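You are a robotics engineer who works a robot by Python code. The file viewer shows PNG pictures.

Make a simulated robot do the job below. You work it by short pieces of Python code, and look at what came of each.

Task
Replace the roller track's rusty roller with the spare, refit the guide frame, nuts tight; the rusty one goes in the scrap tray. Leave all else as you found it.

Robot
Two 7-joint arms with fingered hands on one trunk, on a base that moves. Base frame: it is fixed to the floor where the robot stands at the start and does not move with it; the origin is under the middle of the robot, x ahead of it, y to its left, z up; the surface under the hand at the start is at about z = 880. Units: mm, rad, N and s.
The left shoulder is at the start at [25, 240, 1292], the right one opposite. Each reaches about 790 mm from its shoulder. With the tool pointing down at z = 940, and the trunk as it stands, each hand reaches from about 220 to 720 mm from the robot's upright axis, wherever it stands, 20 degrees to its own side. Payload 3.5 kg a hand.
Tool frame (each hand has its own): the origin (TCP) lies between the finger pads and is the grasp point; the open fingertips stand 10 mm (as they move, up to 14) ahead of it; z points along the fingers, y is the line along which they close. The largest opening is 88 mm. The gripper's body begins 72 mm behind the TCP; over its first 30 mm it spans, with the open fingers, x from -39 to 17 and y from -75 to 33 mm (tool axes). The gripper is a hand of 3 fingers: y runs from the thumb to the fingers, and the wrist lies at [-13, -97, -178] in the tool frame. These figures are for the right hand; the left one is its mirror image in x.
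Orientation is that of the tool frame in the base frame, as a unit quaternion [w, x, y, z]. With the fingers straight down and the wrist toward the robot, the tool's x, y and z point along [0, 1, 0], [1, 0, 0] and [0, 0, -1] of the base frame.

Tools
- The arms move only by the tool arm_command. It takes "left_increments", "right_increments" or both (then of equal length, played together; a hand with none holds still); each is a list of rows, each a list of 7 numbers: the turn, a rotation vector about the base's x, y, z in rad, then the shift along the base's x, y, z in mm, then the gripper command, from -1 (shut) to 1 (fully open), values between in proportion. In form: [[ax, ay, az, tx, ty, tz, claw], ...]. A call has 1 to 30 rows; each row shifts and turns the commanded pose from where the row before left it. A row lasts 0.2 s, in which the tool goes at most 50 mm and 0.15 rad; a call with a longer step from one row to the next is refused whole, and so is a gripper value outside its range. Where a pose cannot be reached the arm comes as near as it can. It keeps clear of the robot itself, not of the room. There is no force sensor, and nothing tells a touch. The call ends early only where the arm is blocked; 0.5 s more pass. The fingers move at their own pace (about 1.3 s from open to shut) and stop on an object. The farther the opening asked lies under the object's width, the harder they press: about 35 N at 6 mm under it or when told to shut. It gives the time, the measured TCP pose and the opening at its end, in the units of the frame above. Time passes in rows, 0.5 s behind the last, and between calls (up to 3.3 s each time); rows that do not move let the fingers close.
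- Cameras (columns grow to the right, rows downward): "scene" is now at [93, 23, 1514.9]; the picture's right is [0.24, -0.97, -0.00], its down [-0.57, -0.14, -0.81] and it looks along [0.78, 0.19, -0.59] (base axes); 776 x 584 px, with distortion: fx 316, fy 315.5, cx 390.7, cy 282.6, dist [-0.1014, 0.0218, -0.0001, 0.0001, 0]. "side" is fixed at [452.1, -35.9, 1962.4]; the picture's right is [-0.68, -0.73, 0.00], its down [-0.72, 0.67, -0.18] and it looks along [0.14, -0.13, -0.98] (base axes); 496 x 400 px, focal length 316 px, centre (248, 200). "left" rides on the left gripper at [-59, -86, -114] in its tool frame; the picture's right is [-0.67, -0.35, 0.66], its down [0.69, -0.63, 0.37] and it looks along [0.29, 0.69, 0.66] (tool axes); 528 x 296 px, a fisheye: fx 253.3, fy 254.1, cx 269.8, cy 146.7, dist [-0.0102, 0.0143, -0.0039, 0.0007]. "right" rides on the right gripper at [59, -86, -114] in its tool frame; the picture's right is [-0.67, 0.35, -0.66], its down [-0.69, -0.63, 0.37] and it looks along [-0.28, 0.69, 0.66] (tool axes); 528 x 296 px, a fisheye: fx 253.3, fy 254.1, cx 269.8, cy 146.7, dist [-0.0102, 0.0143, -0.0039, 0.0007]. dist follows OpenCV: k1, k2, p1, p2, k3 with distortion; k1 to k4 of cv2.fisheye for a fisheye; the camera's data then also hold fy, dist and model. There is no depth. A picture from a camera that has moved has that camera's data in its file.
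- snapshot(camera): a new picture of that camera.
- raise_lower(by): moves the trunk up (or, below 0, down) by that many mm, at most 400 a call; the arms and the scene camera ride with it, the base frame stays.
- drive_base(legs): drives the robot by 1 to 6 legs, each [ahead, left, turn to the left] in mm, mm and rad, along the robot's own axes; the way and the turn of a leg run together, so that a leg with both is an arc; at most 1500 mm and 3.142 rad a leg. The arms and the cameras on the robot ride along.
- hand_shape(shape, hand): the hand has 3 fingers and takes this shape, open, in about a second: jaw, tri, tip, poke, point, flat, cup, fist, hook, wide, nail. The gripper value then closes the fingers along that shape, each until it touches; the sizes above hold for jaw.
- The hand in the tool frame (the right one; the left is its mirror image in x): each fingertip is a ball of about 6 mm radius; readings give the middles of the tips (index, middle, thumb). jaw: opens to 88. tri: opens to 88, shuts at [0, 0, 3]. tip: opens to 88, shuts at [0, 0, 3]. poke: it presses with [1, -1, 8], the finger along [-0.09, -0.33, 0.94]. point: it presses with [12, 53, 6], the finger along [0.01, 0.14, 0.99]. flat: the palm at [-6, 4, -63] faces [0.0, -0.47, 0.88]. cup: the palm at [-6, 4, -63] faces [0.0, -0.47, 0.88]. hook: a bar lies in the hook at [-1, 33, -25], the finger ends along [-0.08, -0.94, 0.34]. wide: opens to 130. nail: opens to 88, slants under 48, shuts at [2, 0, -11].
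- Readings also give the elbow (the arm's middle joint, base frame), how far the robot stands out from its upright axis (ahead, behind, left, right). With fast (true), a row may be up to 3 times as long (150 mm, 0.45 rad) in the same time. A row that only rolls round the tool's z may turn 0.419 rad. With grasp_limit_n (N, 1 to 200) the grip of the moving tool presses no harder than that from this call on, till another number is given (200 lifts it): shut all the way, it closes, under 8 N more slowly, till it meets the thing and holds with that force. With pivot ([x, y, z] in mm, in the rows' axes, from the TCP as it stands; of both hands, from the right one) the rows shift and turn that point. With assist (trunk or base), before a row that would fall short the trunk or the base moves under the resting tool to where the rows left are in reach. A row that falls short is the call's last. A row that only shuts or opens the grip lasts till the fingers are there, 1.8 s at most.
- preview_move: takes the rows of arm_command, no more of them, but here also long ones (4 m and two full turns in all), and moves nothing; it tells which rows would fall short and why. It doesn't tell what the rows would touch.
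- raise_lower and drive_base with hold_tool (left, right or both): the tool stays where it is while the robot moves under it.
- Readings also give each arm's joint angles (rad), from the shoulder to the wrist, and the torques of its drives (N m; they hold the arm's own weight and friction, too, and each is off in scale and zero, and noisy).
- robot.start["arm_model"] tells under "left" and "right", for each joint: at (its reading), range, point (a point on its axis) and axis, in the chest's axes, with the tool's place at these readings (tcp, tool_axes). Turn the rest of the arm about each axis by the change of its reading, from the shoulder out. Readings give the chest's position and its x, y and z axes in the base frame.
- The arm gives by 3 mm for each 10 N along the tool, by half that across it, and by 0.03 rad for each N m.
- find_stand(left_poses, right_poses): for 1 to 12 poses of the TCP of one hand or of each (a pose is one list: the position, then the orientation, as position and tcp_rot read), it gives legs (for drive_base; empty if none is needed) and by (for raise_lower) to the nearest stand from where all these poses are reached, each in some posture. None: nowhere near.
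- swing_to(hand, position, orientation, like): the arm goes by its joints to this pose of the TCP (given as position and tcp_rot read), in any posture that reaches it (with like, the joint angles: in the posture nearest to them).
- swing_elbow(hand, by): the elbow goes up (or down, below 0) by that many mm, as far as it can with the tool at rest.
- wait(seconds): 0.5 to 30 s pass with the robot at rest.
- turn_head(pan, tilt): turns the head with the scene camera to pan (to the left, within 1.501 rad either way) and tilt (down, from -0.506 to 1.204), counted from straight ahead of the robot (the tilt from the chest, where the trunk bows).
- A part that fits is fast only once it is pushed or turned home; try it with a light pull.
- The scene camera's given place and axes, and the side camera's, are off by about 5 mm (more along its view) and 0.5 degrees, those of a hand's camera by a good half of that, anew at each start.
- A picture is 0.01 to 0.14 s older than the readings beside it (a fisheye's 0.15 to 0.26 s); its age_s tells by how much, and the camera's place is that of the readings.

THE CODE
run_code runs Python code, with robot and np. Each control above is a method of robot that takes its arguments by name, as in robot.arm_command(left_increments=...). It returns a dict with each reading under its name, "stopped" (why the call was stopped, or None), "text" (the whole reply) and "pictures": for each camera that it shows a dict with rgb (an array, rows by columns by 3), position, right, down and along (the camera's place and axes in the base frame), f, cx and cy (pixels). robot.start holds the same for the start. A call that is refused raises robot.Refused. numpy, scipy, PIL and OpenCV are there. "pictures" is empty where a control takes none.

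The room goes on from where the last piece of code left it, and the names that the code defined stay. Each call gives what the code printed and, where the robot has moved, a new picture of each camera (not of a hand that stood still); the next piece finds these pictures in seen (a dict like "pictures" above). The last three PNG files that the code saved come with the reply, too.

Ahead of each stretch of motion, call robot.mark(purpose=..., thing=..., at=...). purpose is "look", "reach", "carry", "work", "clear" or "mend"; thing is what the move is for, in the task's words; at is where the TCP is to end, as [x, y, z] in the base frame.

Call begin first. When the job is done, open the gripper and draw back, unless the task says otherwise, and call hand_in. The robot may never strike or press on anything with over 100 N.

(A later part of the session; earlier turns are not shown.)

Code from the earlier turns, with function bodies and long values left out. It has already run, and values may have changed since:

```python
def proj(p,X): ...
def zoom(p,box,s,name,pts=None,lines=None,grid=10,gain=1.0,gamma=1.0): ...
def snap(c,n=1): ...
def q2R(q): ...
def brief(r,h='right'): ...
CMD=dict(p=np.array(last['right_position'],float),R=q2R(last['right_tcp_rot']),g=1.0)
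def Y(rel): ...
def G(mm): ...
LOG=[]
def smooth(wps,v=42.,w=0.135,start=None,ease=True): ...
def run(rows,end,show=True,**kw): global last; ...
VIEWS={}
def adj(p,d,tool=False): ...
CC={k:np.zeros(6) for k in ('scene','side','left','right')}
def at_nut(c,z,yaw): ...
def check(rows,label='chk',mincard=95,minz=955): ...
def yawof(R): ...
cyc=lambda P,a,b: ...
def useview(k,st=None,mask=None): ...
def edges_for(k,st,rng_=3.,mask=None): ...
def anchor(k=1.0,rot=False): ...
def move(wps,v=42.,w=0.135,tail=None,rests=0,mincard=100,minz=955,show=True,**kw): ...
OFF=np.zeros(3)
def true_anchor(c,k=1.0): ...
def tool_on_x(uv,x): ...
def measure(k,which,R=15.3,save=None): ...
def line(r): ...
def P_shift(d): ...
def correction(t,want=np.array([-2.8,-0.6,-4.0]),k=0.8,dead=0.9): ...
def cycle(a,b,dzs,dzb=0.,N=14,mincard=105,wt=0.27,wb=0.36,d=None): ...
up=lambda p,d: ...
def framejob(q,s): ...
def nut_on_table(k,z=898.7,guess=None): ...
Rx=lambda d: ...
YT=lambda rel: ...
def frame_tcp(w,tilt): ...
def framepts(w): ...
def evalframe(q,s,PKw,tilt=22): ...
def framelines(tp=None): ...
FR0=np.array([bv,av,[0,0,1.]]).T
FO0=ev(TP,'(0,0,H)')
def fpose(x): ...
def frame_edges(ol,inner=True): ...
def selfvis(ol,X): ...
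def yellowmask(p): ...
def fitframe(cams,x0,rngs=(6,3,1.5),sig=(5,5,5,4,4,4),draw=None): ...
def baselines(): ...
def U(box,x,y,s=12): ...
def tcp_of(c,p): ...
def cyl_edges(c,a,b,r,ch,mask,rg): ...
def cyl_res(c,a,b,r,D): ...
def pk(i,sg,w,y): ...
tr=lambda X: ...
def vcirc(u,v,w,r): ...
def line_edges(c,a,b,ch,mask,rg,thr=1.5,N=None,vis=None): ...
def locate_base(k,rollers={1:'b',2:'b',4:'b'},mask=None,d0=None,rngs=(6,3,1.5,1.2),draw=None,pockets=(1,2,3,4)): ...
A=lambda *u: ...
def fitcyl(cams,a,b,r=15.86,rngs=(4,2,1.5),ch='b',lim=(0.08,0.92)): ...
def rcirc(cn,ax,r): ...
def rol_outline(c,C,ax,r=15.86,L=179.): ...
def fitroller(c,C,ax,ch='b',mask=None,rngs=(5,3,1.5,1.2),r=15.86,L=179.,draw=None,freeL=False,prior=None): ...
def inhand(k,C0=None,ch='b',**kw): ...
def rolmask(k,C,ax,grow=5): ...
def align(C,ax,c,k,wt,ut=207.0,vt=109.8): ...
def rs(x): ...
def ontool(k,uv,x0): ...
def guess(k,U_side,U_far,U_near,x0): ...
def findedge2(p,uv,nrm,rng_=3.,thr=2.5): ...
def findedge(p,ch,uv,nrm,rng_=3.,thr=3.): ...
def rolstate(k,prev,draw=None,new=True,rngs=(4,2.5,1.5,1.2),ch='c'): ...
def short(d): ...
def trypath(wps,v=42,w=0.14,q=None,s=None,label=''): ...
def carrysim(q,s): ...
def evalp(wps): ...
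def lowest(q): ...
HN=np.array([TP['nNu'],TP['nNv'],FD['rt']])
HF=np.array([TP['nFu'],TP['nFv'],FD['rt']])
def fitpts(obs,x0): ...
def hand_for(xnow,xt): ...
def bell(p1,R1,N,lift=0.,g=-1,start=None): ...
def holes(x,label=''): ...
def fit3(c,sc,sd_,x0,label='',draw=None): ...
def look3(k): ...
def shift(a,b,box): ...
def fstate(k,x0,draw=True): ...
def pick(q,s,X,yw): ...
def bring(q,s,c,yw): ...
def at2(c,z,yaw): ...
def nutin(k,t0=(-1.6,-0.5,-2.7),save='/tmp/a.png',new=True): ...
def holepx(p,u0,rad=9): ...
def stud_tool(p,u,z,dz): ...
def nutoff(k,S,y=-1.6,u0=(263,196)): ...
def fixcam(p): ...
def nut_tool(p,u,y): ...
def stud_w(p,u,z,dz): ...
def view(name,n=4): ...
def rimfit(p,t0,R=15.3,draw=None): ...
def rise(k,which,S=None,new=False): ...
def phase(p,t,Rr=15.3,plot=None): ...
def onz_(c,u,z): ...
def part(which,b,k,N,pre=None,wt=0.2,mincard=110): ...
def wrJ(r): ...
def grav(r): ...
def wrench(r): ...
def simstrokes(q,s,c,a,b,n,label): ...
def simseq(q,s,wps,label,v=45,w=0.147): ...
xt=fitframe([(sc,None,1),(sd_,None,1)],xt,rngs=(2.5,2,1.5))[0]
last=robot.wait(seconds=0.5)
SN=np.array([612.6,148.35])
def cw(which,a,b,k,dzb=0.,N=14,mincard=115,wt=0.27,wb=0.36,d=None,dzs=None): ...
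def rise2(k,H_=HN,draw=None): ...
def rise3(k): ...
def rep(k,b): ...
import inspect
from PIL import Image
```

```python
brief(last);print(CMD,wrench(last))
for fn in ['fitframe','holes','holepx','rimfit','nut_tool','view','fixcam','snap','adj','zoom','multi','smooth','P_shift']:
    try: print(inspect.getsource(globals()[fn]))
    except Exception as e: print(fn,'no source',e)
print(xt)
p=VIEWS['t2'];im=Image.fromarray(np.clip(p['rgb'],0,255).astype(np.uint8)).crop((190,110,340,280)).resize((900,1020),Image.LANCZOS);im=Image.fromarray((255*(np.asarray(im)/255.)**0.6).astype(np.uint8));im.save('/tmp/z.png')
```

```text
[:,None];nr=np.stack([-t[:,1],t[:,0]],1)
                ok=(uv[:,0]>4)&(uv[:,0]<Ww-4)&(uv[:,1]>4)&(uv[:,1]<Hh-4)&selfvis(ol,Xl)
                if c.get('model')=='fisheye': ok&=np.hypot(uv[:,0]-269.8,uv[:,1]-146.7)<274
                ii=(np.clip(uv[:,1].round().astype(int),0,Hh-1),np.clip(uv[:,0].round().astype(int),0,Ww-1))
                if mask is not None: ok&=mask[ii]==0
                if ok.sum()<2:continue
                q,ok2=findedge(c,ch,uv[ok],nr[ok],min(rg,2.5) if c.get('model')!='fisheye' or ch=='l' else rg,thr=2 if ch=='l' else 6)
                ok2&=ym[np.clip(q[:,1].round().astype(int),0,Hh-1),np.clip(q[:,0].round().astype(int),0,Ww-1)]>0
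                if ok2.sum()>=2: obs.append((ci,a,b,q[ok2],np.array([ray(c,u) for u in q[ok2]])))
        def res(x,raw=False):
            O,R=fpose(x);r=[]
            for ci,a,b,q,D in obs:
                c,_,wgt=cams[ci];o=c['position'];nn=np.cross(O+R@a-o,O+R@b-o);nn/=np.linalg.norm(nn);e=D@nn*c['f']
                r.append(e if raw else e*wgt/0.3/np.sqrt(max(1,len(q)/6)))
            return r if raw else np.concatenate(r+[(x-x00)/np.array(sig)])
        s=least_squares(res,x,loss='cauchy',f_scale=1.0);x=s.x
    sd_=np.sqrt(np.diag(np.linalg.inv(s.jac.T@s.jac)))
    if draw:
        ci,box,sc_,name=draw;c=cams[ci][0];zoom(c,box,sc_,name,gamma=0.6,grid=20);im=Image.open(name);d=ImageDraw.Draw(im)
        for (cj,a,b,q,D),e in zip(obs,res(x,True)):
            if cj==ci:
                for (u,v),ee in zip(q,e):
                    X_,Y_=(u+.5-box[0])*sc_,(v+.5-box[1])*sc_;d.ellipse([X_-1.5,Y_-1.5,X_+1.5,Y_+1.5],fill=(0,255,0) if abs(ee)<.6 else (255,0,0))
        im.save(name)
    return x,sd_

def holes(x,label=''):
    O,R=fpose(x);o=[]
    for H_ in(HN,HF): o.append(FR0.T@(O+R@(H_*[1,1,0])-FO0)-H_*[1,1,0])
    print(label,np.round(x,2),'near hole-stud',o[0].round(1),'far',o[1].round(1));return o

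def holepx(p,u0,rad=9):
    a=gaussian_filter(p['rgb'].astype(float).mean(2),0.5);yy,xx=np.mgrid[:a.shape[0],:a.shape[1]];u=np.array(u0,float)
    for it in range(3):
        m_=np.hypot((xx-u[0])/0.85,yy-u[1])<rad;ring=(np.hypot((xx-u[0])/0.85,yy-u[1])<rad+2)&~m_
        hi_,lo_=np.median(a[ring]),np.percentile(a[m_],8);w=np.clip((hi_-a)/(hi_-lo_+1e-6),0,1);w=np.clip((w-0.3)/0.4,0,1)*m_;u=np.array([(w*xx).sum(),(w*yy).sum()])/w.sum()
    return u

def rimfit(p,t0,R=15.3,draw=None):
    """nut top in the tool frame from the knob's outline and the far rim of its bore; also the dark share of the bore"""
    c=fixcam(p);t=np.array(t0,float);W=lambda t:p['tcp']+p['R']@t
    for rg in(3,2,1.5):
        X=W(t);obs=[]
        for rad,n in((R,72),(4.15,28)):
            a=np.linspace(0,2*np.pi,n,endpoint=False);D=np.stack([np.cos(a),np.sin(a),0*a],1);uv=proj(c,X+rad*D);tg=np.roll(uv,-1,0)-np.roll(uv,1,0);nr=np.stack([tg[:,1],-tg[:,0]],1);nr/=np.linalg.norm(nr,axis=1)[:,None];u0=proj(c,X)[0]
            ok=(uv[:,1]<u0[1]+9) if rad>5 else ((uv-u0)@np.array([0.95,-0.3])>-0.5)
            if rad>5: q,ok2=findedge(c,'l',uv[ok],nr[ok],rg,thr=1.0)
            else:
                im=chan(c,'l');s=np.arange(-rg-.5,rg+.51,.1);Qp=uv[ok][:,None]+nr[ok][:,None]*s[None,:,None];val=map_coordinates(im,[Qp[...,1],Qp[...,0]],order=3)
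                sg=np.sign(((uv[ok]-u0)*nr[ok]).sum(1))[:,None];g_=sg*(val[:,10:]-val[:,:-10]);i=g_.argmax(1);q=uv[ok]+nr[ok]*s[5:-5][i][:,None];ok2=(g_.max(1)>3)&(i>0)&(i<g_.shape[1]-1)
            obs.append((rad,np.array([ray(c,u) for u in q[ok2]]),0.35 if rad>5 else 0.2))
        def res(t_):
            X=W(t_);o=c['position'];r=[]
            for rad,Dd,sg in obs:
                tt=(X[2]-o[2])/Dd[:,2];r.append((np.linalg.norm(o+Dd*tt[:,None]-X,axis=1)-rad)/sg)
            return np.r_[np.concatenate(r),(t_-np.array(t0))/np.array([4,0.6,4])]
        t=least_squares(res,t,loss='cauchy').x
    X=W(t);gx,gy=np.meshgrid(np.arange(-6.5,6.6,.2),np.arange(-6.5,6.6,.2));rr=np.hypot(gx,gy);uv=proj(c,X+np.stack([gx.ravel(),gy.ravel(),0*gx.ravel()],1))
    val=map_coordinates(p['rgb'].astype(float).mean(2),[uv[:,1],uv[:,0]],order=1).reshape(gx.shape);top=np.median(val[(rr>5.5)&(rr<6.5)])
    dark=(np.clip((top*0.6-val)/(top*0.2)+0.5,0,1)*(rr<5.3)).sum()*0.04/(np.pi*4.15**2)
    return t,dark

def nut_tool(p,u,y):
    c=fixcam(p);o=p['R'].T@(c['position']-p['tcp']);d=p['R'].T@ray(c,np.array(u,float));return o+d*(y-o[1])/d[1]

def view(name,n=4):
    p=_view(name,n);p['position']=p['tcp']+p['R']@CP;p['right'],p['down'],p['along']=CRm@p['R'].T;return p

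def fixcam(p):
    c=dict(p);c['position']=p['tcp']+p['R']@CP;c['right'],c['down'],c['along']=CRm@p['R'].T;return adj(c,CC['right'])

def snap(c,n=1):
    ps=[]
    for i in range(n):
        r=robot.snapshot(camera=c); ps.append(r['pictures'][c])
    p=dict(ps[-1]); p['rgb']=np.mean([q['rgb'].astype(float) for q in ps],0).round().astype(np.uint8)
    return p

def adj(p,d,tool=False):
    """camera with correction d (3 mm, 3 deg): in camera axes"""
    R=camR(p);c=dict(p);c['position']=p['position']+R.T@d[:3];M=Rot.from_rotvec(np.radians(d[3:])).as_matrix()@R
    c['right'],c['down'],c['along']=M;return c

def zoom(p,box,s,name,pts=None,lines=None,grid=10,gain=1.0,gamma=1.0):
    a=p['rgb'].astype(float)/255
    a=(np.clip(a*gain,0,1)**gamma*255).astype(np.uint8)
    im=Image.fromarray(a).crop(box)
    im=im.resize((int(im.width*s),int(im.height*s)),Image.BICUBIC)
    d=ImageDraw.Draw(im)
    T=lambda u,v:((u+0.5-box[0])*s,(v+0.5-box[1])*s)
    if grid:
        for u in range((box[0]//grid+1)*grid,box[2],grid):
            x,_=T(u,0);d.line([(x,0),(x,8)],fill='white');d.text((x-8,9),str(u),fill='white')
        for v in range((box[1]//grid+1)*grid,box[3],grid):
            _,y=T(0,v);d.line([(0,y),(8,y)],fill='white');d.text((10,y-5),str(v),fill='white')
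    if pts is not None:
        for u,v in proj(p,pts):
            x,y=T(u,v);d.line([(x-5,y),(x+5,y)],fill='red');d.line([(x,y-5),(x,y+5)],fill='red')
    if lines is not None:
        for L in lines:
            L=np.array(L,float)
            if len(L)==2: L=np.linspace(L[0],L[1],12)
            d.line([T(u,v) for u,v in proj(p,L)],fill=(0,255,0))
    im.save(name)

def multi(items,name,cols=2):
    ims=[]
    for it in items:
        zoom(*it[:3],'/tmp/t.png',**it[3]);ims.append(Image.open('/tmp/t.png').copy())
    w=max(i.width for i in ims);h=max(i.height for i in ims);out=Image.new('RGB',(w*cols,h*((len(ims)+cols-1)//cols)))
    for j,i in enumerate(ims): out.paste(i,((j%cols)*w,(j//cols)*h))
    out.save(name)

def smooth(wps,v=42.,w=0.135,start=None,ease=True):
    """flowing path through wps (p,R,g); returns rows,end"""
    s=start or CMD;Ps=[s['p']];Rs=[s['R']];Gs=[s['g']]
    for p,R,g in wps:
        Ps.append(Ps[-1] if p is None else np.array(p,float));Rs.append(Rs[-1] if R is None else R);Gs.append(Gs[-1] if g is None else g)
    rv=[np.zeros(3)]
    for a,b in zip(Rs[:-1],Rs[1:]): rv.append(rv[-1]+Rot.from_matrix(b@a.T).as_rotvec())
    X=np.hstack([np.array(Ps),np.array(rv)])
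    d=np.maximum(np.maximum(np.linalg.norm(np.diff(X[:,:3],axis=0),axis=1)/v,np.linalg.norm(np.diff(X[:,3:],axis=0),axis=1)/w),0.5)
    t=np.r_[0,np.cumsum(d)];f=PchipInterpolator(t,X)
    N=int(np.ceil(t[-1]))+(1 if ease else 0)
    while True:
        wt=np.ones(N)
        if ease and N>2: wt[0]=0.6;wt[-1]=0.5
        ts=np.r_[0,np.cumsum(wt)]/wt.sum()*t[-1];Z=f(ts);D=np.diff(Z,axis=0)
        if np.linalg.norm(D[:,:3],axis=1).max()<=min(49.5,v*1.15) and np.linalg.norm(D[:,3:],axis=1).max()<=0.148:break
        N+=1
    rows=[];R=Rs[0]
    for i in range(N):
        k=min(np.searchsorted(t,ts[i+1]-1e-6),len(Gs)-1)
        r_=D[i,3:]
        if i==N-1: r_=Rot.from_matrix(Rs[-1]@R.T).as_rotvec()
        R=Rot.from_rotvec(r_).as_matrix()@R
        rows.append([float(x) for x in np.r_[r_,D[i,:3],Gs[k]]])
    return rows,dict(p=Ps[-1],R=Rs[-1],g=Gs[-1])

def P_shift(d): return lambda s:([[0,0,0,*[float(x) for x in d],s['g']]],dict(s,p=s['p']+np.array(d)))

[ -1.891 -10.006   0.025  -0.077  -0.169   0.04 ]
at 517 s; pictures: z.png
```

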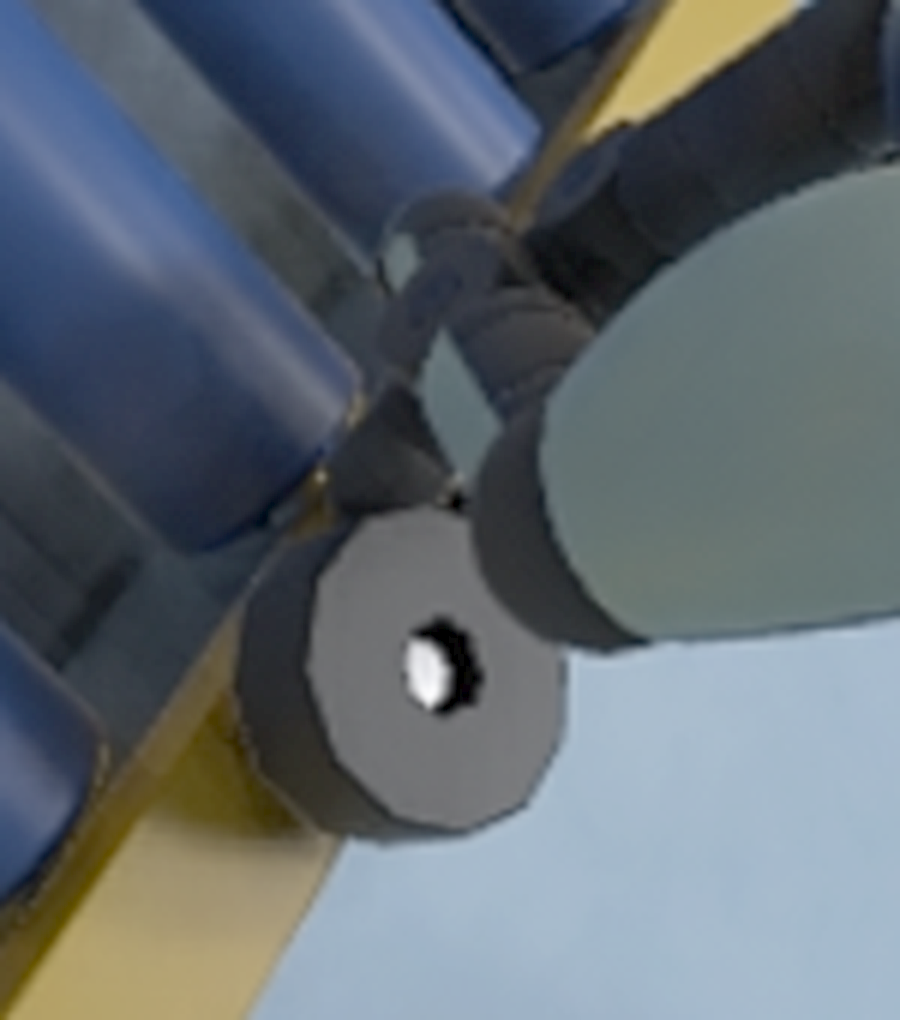

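```python
brief(last);print(CMD,wrench(last))
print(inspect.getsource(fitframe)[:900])
print(CC.keys(),FO0,FR0,HN,HF)
p=VIEWS['t2'];c=fixcam(p)
X=onz_(c,np.array([190+441/6-0.5,110+666/6-0.5]),952.4);print('nut',X)
t,dk=rimfit(p,p['R'].T@(X-p['tcp']));print(t,dk,p['tcp']+p['R']@t)
print(phase(p,t))
```

```text
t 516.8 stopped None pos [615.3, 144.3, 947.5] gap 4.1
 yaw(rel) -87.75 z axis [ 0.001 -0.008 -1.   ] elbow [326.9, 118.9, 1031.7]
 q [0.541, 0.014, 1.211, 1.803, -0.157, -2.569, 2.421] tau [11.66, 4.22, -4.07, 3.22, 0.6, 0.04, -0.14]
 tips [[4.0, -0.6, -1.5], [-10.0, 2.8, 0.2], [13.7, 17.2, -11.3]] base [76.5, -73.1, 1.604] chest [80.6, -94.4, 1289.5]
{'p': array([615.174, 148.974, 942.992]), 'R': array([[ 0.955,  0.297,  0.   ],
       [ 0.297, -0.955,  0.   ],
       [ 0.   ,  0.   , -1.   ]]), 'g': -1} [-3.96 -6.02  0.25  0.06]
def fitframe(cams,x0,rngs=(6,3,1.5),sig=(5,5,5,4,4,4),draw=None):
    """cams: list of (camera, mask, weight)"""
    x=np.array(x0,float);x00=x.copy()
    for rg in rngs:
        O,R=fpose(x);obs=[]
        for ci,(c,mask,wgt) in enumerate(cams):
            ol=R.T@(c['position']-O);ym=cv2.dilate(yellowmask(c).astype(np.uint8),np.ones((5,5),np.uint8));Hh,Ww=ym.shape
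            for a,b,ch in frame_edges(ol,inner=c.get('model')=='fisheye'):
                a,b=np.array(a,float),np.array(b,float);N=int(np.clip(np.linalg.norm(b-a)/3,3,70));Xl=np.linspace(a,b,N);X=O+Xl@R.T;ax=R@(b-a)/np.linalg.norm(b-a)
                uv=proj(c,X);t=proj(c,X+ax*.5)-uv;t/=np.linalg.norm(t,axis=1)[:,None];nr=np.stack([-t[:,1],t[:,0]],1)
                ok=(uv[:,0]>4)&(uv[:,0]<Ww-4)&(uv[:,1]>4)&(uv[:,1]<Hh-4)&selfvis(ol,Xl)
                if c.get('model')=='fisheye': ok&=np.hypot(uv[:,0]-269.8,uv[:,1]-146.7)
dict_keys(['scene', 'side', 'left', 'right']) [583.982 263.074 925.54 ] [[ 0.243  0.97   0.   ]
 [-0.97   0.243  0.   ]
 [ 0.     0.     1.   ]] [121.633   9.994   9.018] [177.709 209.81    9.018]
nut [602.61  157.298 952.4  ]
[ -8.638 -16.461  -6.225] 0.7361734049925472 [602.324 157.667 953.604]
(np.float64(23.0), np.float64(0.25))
at 517 s; pictures: none, as the robot has not moved
```

```python
ps=adj(snap('scene',4),CC['scene']);pd=adj(snap('side',4),CC['side']);pr=fixcam(VIEWS['t2'])
# initial guess from nut shift
dN=FR0.T@np.array([602.5-612.6,157.5-148.35,0]);print(dN)
x0=xt+np.r_[dN,0,0,0]
for cams in ([(pd,None,1)],[(pr,None,1)],[(ps,None,1),(pd,None,1),(pr,None,1)]):
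    x,sd=fitframe(cams,x0,sig=(8,8,1,0.5,0.5,4));print(x.round(2),sd.round(2))
    O,R=fpose(x);print('  near',(O+R@HN).round(1),'far',(O+R@HF).round(1))
xt2=x
O0,R0_=fpose(np.zeros(6));print('orig near',(O0+R0_@HN).round(1),'far',(O0+R0_@HF).round(1))
x,sd=fitframe([(ps,None,1),(pd,None,1),(pr,None,1)],x,rngs=(2,1.5),sig=(8,8,1,0.5,0.5,4),draw=(1,(40,165,230,345),5,'/tmp/fit.png'))
print(x)
```

```text
[-11.332  -7.57    0.   ]
[ -9.22 -13.29   1.53   0.45  -0.15  -2.11] [0.35 0.56 2.04 0.73 0.4  0.13]
  near [603.2 155.9 935.6] far [810.3 142.4 937.3]
[-10.95 -13.14  -0.28  -0.59  -0.19  -2.06] [2.76 0.48 0.58 0.34 0.27 0.16]
  near [602.9 157.5 935.7] far [810.  144.2 933.9]
[ -9.29 -13.15   1.17   0.03   0.01  -2.16] [0.23 0.16 0.23 0.1  0.07 0.06]
  near [603.2 156.  935.7] far [810.3 142.4 935.8]
orig near [623.3 147.5 934.6] far [830.7 141.8 934.6]
[ -9.258 -13.136   1.254   0.052   0.02   -2.165]
at 517 s; pictures: fit.png
```

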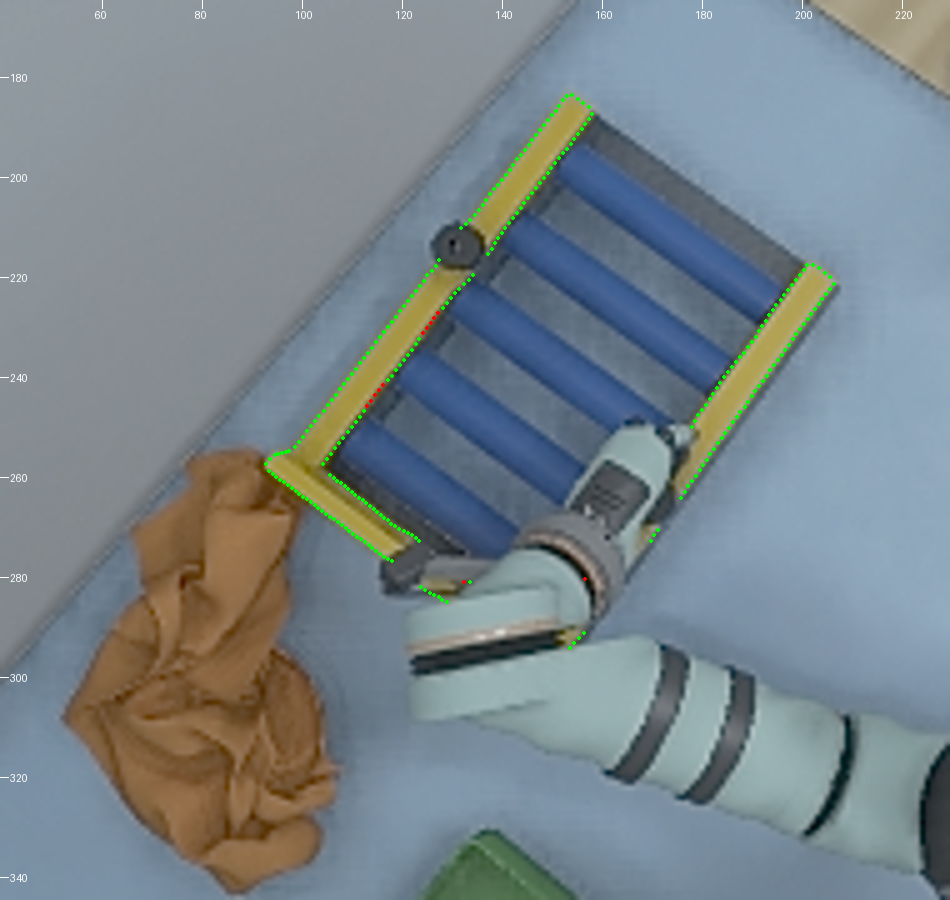

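```python
def nutfit(k,guess,z=952.6):
    p=VIEWS[k];c=fixcam(p);u=holepx(p,proj(c,np.array([guess[0],guess[1],z]))[0]);X=onz_(c,u,z)
    t0=p['R'].T@(X-p['tcp']);t,dk=rimfit(p,t0);ph=phase(p,t)
    print(k,'yaw %.1f'%yawof(p['R']),(p['tcp']+p['R']@t).round(1),'dark %.2f'%dk,'phase',ph,'in hand %.1f'%((ph[0]-yawof(p['R']))%30));return t
for k,g in [('f0',(831,142)),('f1',(831,142)),('m16',(831,143)),('m17',(831,143)),('m18a',(830,143)),('m18b',(830,143)),('m18c',(820.4,143.2)),('m19',(820.4,143.2)),('m20a',(820.4,143.2)),('m20b',(820.4,143.2)),('m20c',(820.4,143.2))]:
    try: nutfit(k,g)
    except Exception as e: print(k,'fail',e)
for k in ['v5','v6','v7','v8','v9']: print(k,VIEWS[k]['tcp'],yawof(VIEWS[k]['R']))
for k in ['k17a','k17b','k17c','k18a','k18b','k190','k191','k192','t1']:
    try: nutfit(k,SN)
    except Exception as e: print(k,'fail',e)
```

```text
f0 yaw -61.4 [830.3 142.5 953. ] dark 0.73 phase (np.float64(14.5), np.float64(0.58)) in hand 15.9
f1 yaw -61.4 [830.  142.1 953.1] dark 0.89 phase (np.float64(13.0), np.float64(0.58)) in hand 14.4
m16 yaw -62.1 [829.9 143.5 953.1] dark 1.16 phase (np.float64(21.0), np.float64(0.67)) in hand 23.1
m17 yaw -62.4 [829.7 142.9 952.5] dark 0.86 phase (np.float64(19.5), np.float64(0.75)) in hand 21.9
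m18a yaw 21.9 [830.2 142.4 952.1] dark 0.76 phase (np.float64(13.0), np.float64(0.68)) in hand 21.1
m18b yaw -20.1 [830.1 141.8 953.5] dark 0.83 phase (np.float64(11.5), np.float64(0.74)) in hand 1.6
m18c yaw -62.6 [826.1 137.5 955.3] dark 0.03 phase (np.float64(1.5), np.float64(0.83)) in hand 4.1
m19 yaw -28.4 [820.4 143.5 951.9] dark 0.81 phase (np.float64(22.5), np.float64(0.49)) in hand 20.9
m20a yaw -28.5 [819.7 143.9 951.9] dark 0.82 phase (np.float64(20.5), np.float64(0.67)) in hand 19.0
m20b yaw -49.9 [819.2 143.5 951.2] dark 0.85 phase (np.float64(21.0), np.float64(0.67)) in hand 10.9
m20c yaw -55.3 [820.1 142.6 951.8] dark 0.80 phase (np.float64(20.5), np.float64(0.64)) in hand 15.8
v5 [620.4 146.7 950.4] 79.94173539445273
v6 [624.3 147.5 949.7] -64.89245132062455
v7 [621.1 149.9 950.7] 25.029401714172252
v8 [621.6 150.2 951.9] 24.876726119073567
v9 [621.1 150.5 952.3] 25.285513442691183
k17a yaw -18.9 [612.7 148.5 952.2] dark 0.86 phase (np.float64(25.5), np.float64(0.51)) in hand 14.4
k17b yaw -56.7 [611.6 148.1 951.4] dark 0.87 phase (np.float64(18.5), np.float64(0.57)) in hand 15.2
k17c yaw -94.8 [612.6 148.6 951.6] dark 0.80 phase (np.float64(13.0), np.float64(0.62)) in hand 17.8
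k18a yaw -4.6 [611.9 147.1 951.5] dark 0.76 phase (np.float64(25.0), np.float64(0.58)) in hand 29.6
k18b yaw -26.2 [611.3 148.6 953. ] dark 0.84 phase (np.float64(1.0), np.float64(0.56)) in hand 27.2
k190 yaw -40.3 [611.2 148.7 953.1] dark 0.79 phase (np.float64(25.5), np.float64(0.65)) in hand 5.8
k191 yaw -54.0 [610.9 149.4 951.7] dark 0.82 phase (np.float64(13.0), np.float64(0.52)) in hand 7.0
k192 yaw -67.7 [611.5 149.4 951.7] dark 0.77 phase (np.float64(29.5), np.float64(0.65)) in hand 7.2
t1 yaw -78.5 [613.7 148.7 952.3] dark 0.76 phase (np.float64(23.0), np.float64(0.64)) in hand 11.5
at 517 s; pictures: none, as the robot has not moved
```

```python
for k in ['v1','v2','v3','v4','v5','v6','v7','v8']:
    print(k,VIEWS[k]['tcp'],VIEWS[k]['tips'].round(1).tolist() if hasattr(VIEWS[k]['tips'],'round') else VIEWS[k]['tips'])
    try: nutfit(k,(623.3,147.5))
    except Exception as e: print(k,'fail',e)
for k in ['f1','f2','f3']:
    try: nutfit(k,(830.3,142.3))
    except Exception as e: print(k,'fail',e)
for i in (3,4,28): print(LOG[i]['text'][:60].replace('\n',' '),[ (k,v) for k,v in LOG[i].items() if 'grasp' in k or 'limit' in k or 'force' in k])
```

```text
v1 [ 642.4  168.9 1000.8] [[5.0, 35.9, 3.4], [-9.7, 36.2, 3.5], [-0.4, -37.0, 2.0]]
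v1 yaw -15.3 [626.5 141.7 951.7] dark 0.09 phase (np.float64(18.5), np.float64(0.68)) in hand 3.8
v2 [624.7 148.4 977.9] [[5.1, 33.5, 3.4], [-9.1, 34.4, 2.9], [0.5, -35.3, 1.7]]
v2 yaw -65.1 [622.1 148.1 951.3] dark 0.74 phase (np.float64(15.0), np.float64(0.63)) in hand 20.1
v3 [624.4 148.  950. ] [[5.2, 29.6, 3.5], [-9.2, 29.4, 2.7], [-0.4, -29.5, 2.3]]
v3 yaw -65.0 [622.1 147.8 952.4] dark 0.81 phase (np.float64(14.5), np.float64(0.46)) in hand 19.5
v4 [624.3 147.4 948.6] [[8.7, 14.4, 3.3], [-9.1, 16.7, 2.8], [-0.6, -19.1, 1.4]]
v4 yaw -65.1 [621.9 146.7 951.5] dark 0.84 phase (np.float64(15.5), np.float64(0.56)) in hand 20.6
v5 [620.4 146.7 950.4] [[5.1, 15.6, 3.3], [-9.1, 16.7, 2.8], [0.6, -17.9, 1.7]]
v5 yaw 79.9 [621.9 143.2 957. ] dark 0.86 phase (np.float64(7.5), np.float64(0.71)) in hand 17.6
v6 [624.3 147.5 949.7] [[5.0, 29.7, 3.2], [-8.8, 28.5, 3.1], [-0.4, -30.4, 1.6]]
v6 yaw -64.9 [621.8 146.6 952.6] dark 0.97 phase (np.float64(7.5), np.float64(0.49)) in hand 12.4
v7 [621.1 149.9 950.7] [[6.1, 13.6, 3.8], [-10.0, 17.5, 2.6], [7.2, -15.5, 2.2]]
v7 yaw 25.0 [619.7 145.6 956.1] dark 0.65 phase (np.float64(0.5), np.float64(0.74)) in hand 5.5
v8 [621.6 150.2 951.9] [[4.7, 17.0, 2.8], [-8.6, 18.5, 2.8], [0.6, -20.2, 2.1]]
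v8 yaw 24.9 [618.4 147.  958.2] dark 1.03 phase (np.float64(16.5), np.float64(0.74)) in hand 21.6
f1 yaw -61.4 [830.  142.1 953.1] dark 0.89 phase (np.float64(13.0), np.float64(0.58)) in hand 14.4
f2 yaw 62.1 [830.8 142.1 954.8] dark 1.04 phase (np.float64(19.5), np.float64(0.68)) in hand 17.4
f3 yaw -61.7 [830.1 143.9 952.5] dark 0.91 phase (np.float64(19.0), np.float64(0.77)) in hand 20.7
time_s: 25.2 left_position: [-191.8, 309.5, 1111.3] left_tcp []
time_s: 28.7 left_position: [-191.5, 308.9, 1111.3] left_tcp []
time_s: 131.5 left_position: [-189.6, 309.7, 1112.2] left_tc []
at 517 s; pictures: none, as the robot has not moved
```

```python
SF2=np.array([809.7,143.3]);print(OFF)
p0=CMD['p'].copy()
robot.mark(purpose='reach',thing='nut on the far stud',at=[812,143,949])
wps=[(p0+[1.5,-5,5],None,-1),(p0+[4,-8,26],None,-1),(np.array([700,143,984.]),Y(-52),G(41)),(at_nut(SF2+[-12,0],978,-10),Y(-10),G(41)),(at_nut(SF2,966,-6),Y(-6),G(41))]
rows,end=smooth(wps,42.,0.135);print(np.round(rows,2))
check(rows,mincard=100);print(robot.preview_move(right_increments=rows)['text'][:300])
```

```text
[0. 0. 0.]
[[  0.     0.     0.     1.46  -4.91   4.82  -1.  ]
 [  0.     0.     0.     4.93  -3.07  23.41  -0.07]
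 [  0.     0.     0.06  10.36   0.19   5.05  -0.07]
 [  0.     0.     0.11  14.49   0.36   3.6   -0.07]
 [  0.     0.     0.14  16.87   0.46   2.35  -0.07]
 [  0.     0.     0.15  17.48   0.48   1.31  -0.07]
 [  0.     0.     0.13  16.33   0.44   0.47  -0.07]
 [  0.     0.     0.11  14.42   0.41  -0.03  -0.07]
 [  0.     0.     0.11  13.94   0.49  -0.22  -0.07]
 [  0.     0.     0.11  13.81   0.51  -0.46  -0.07]
 [  0.     0.     0.11  14.     0.48  -0.77  -0.07]
 [  0.     0.     0.11  14.5    0.4   -1.14  -0.07]
 [  0.     0.     0.11  15.32   0.27  -1.58  -0.07]
 [  0.     0.     0.11  16.52   0.08  -2.9   -0.07]
 [  0.     0.     0.05   9.47  -0.04 -10.87  -0.07]]
chk card 201 elbow zmin 1017 elbow0 [ 333.  117. 1033.] elbow1 [ 516.  -72. 1059.] limit margin j6 0.23
every row is in reach
right fingertips at the last pose, as now bent (base frame): [[807.0, 148.0, 973.0], [813.0, 135.0, 972.0], [824.0, 161.0, 983.0]]
at 517 s; pictures: scene, side
```

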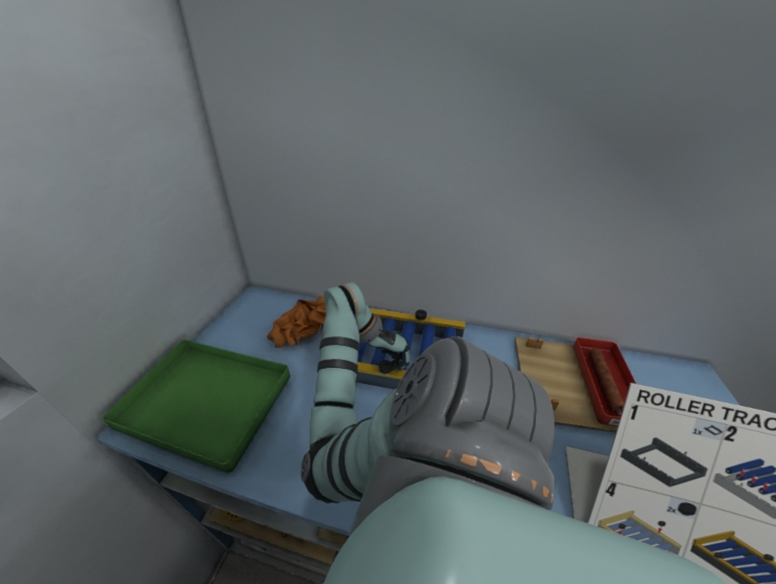

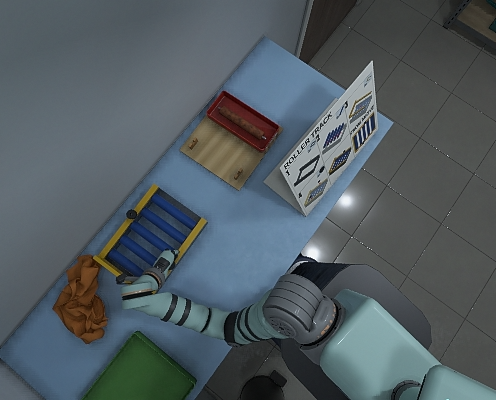

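```python
rows[1][6]=-1.
r=run(rows,end)
p=view('u0',5);t=nutfit('u0',SF2);print(t)
zoom(p,(170,120,360,290),5,'/tmp/z.png',gamma=0.6)
```

```text
t 520.3 stopped None pos [810.8, 145.0, 972.7] gap 40.6
 yaw(rel) -6.6 z axis [-0.001 -0.002 -1.   ] elbow [506.3, -53.3, 1052.3]
 q [-0.073, 0.592, 0.981, 1.593, 0.637, -1.763, 1.084] tau [2.1, 11.34, 3.02, 4.32, -0.17, 0.28, 0.03]
 tips [[5.3, 25.9, 4.4], [-9.6, 25.5, 2.5], [0.6, -27.2, 2.0]] base [76.6, -73.0, 1.604] chest [80.8, -92.6, 1289.8]
 cmd [809.071 145.533 966.   ] err [ 1.729 -0.533  6.7  ] [-0.087  0.075 -0.596]
u0 yaw -6.6 [811.4 144.8 953.3] dark 0.73 phase (np.float64(19.5), np.float64(0.49)) in hand 26.1
[-0.223  0.571 19.395]
at 520 s; pictures: scene, right, side, z.png
```

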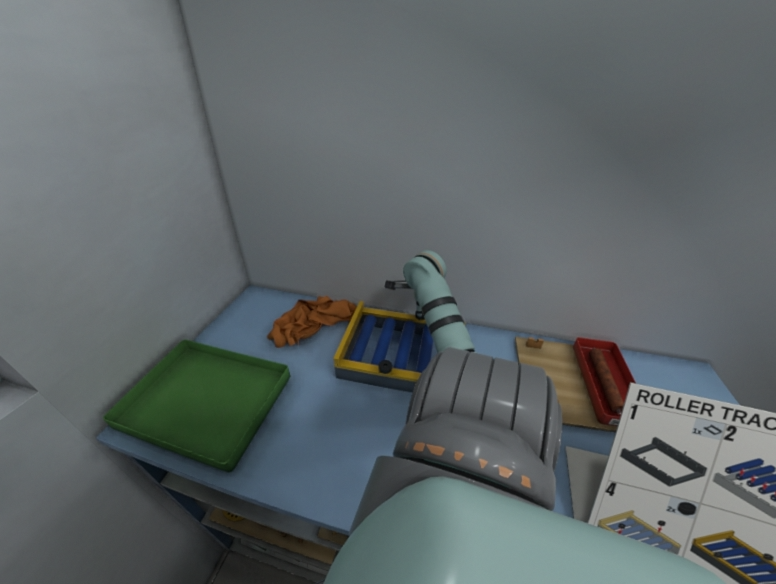

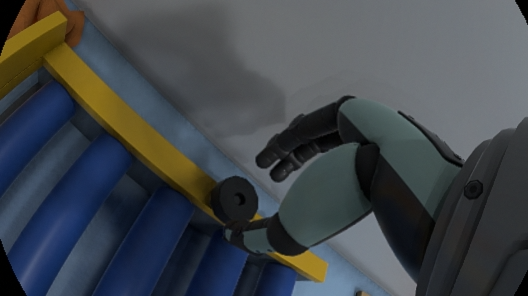

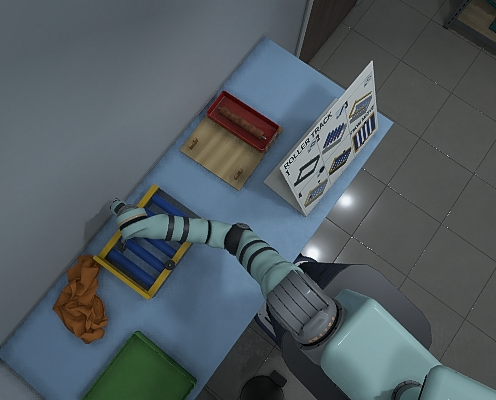

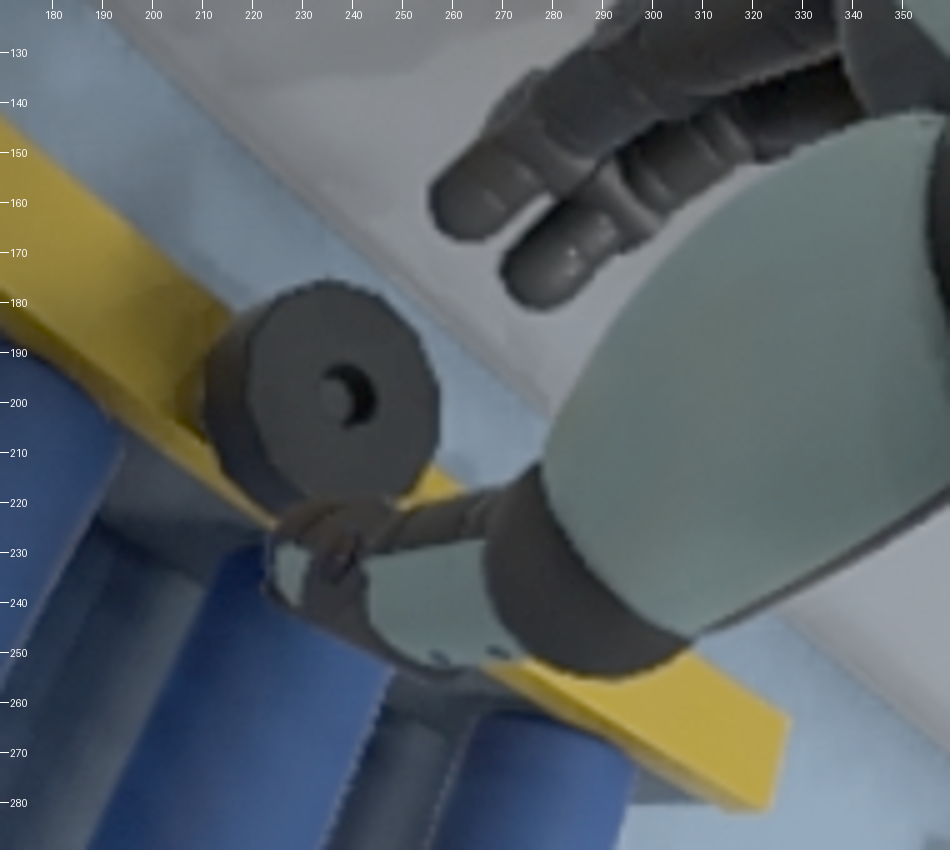

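```python
R=CMD['R'];d=R@np.array([1.8,0.7,0])
g=CMD['g']
rows=[[0,0,0,float(d[0]),float(d[1]),-10.,g],[0,0,0,0,0,-9.5,g],[0,0,0,0,0,-4.7,g],[0,0,0,0,0,0,-1]]
end=dict(p=CMD['p']+d+[0,0,-24.2],R=R,g=-1)
r=run(rows,end,grasp_limit_n=35)
o=rise('u1','nF',new=True);print(o,phase(VIEWS['u1'],o[2]),wrench(r))
```

```text
t 522.5 stopped None pos [809.9, 146.9, 946.9] gap 22.5
 yaw(rel) -6.6 z axis [ 0.  0. -1.] elbow [502.4, -56.0, 1046.7]
 q [-0.086, 0.572, 0.948, 1.546, 0.588, -1.663, 1.073] tau [1.55, 12.45, 3.41, 3.88, -0.34, 0.05, -0.03]
 tips [[5.3, 16.9, 3.4], [-10.1, 18.9, 3.3], [-0.2, -18.5, 2.5]] base [76.6, -73.0, 1.604] chest [80.7, -92.2, 1289.8]
 cmd [809.504 147.415 941.8  ] err [ 0.396 -0.515  5.1  ] [ 0.     0.    -0.596]
(np.float64(0.11235096690427326), np.float64(0.8281789274086439), array([-3.4, -0.4, -5.6])) (np.float64(17.0), np.float64(0.71)) [-1.14  0.26 -0.    0.01]
at 522 s; pictures: scene, right, side
```

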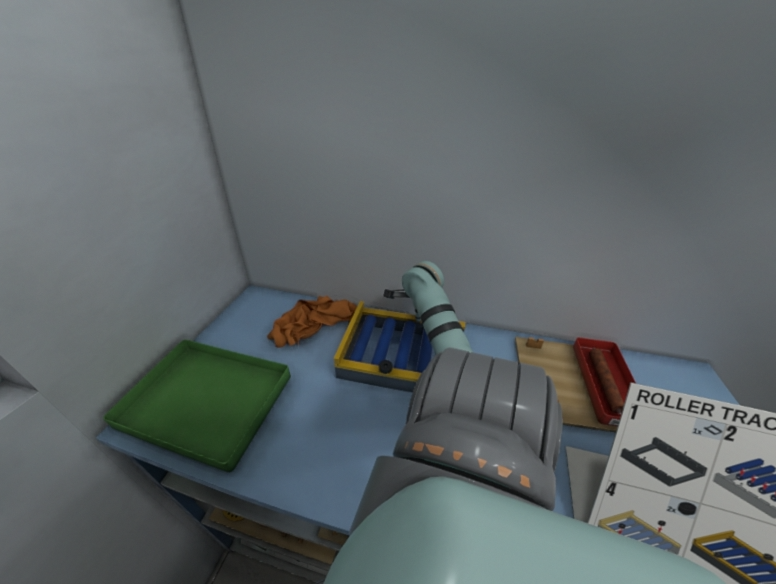

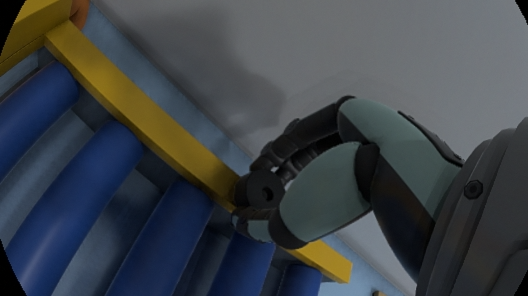

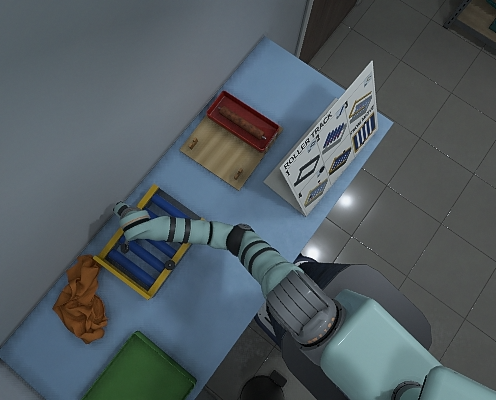

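```python
robot.mark(purpose='work',thing='nut on the far stud',at=[810,146,947])
o=part('nF',-20,'u2',35,mincard=105,wt=0.1)
print(wrench(last))
```

```text
chk card 223 elbow zmin 1044 elbow0 [ 502.  -51. 1048.] elbow1 [ 497.  -25. 1044.] limit margin j2 0.95
u2 turned 1652 t 524 err [-0.8  1.1  5.1] yaw -20.2 gap 20.1 elbow [ 493.  -25. 1044.] tau567 [-1.09, -1.07, -0.03] [[4.4, 16.1, 3.1], [-8.8, 19.1, 3.7], [-5.5, -17.8, 1.9]] 
     lag -0.22 rise 0.8 dark 0.77 [-5.  -0.7 -6.4] phase world (np.float64(18.5), np.float64(0.59)) in hand 8.7
[-6.43 -0.94  0.07  0.23]
at 524 s; pictures: scene, right, side
```

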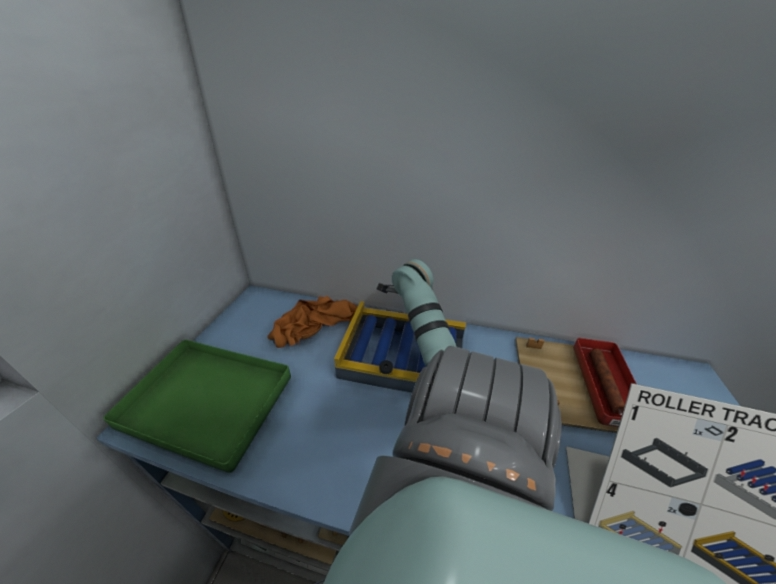

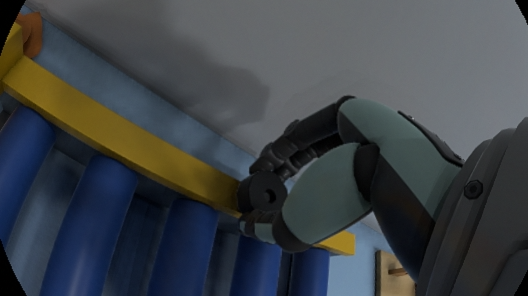

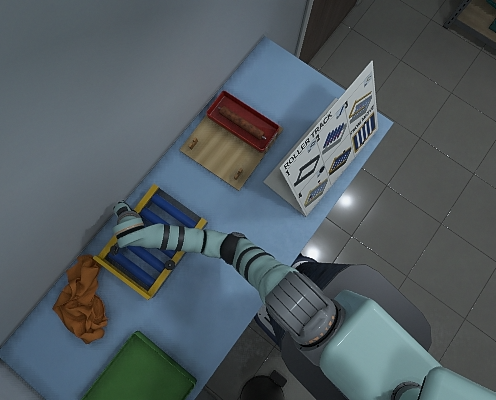

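```python
o=part('nF',-29,'u3',35,mincard=105,wt=0.1)
print(wrench(last))
zoom(VIEWS['u3'],(200,130,330,260),7,'/tmp/z.png',gamma=0.5)
```

```text
chk card 252 elbow zmin 1045 elbow0 [ 497.  -22. 1045.] elbow1 [ 494.   -6. 1045.] limit margin j2 0.94
u3 turned 1661 t 525 err [ 5.2 -2.7  3. ] yaw -29.7 gap 10.9 elbow [ 493.   -8. 1046.] tau567 [0.61, -0.53, -0.15] [[4.4, 4.1, 0.3], [-9.3, 9.8, 2.5], [10.6, 10.2, -8.1]] 
     lag -0.67 rise -32.0 dark 0.13 [-12.7  14.2  24.5] phase world (np.float64(19.0), np.float64(0.82)) in hand 18.7
[-2.6  -8.35  0.34  0.03]
at 525 s; pictures: scene, right, side, z.png
```

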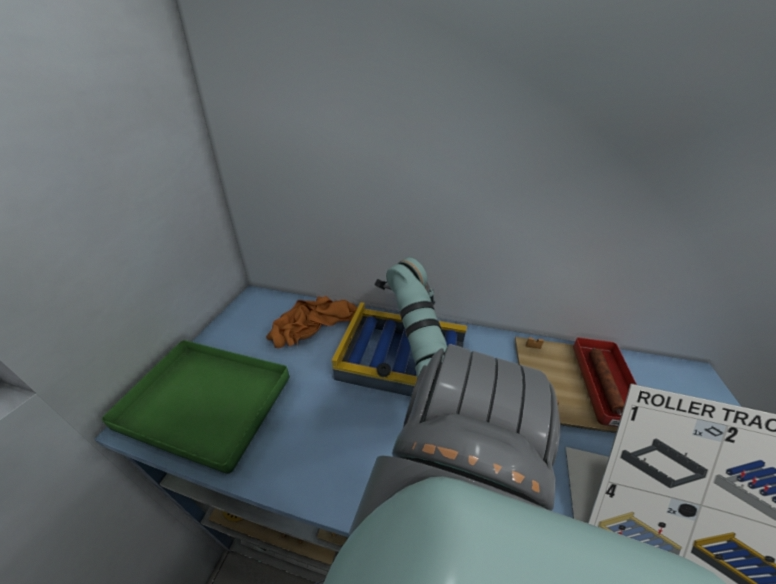

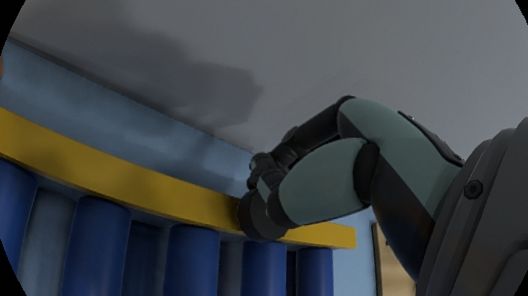

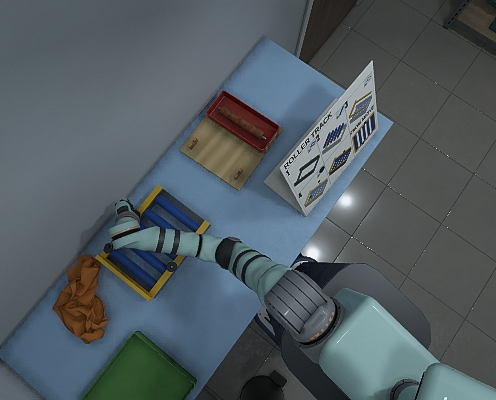

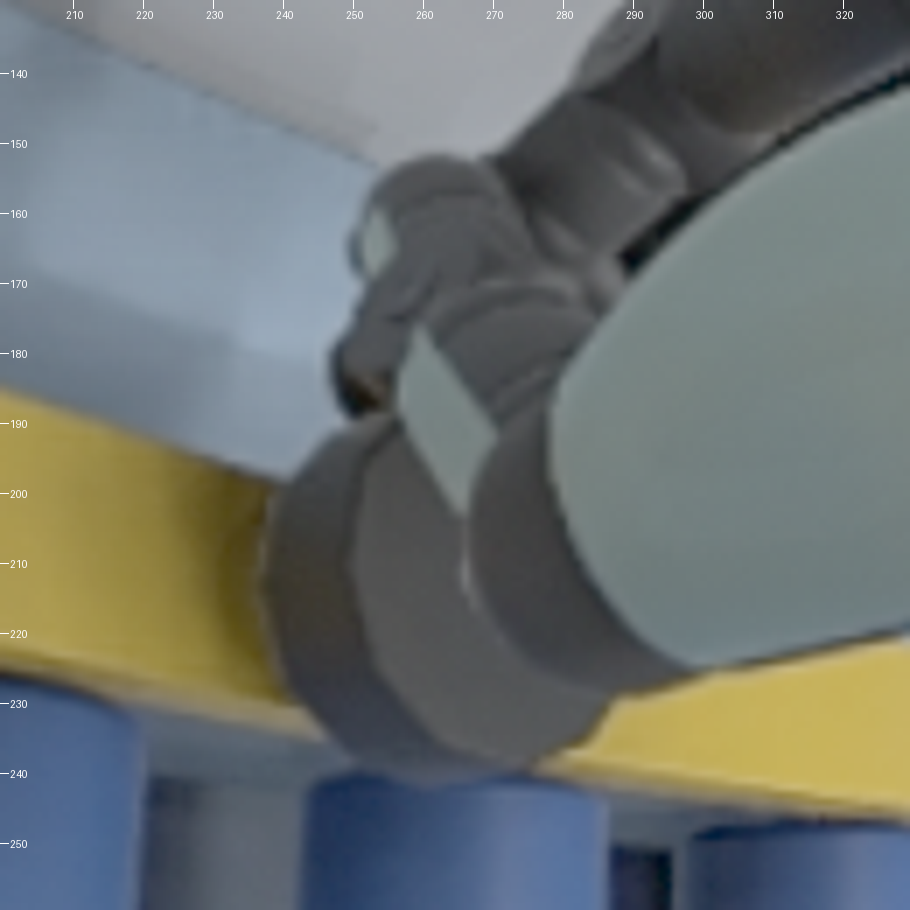

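```python
brief(last)
ps=adj(snap('scene',4),CC['scene']);pd=adj(snap('side',4),CC['side']);pr=fixcam(VIEWS['u3'])
x0=xt2+np.r_[FR0.T@np.array([-9,0,0]),0,0,0]
for cams in ([(pd,None,1)],[(pr,None,1)],[(ps,None,1),(pd,None,1),(pr,None,1)]):
    x,sd=fitframe(cams,x0,sig=(8,8,1,0.5,0.5,4));print(x.round(2),sd.round(2))
    O,R=fpose(x);print('  near',(O+R@HN).round(1),'far',(O+R@HF).round(1))
xt3=x
x,sd=fitframe([(ps,None,1),(pd,None,1),(pr,None,1)],x,rngs=(2,1.5),sig=(8,8,1,0.5,0.5,4),draw=(1,(40,165,230,345),5,'/tmp/fit.png'))
O,R=fpose(x);print('centre shift',((O+R@((HN+HF)/2))-(O0+R0_@((HN+HF)/2))).round(1))
p=VIEWS['u3'];Xf=O+R@HF;Xf[2]=952.4;print('far nut in tool',p['R'].T@(Xf-p['tcp']))
```

```text
t 524.8 stopped None pos [815.6, 144.8, 944.8] gap 10.9
 yaw(rel) -29.67 z axis [ 0.004 -0.002 -1.   ] elbow [492.8, -7.8, 1046.0]
 q [0.077, 0.541, 0.979, 1.477, 0.346, -1.859, 1.438] tau [5.21, 9.06, 0.88, 4.57, 0.61, -0.53, -0.15]
 tips [[4.4, 4.1, 0.3], [-9.3, 9.8, 2.5], [10.6, 10.2, -8.1]] base [76.8, -73.2, 1.604] chest [83.6, -93.9, 1290.9]
[ -9.82 -22.37   2.     0.    -0.05  -3.81] [0.35 0.47 1.46 0.38 0.38 0.13]
  near [590.3 156.5 936.6] far [796.9 136.9 936.7]
[  7.59 -16.89   1.12   0.05   1.86  -3.13] [3.92 0.53 0.83 0.45 0.47 0.16]
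  near [601.3 140.3 931.9] far [808.1 123.2 930.1]
[-11.99 -14.08  -7.73   1.12   0.15  -3.61] [0.28 0.31 0.63 0.15 0.23 0.1 ]
  near [598.4 160.4 924.5] far [805.  141.6 928.2]
centre shift [-24.5   7.   -9.4]
far nut in tool [-5.471 -8.613 -7.633]
at 526 s; pictures: fit.png
```

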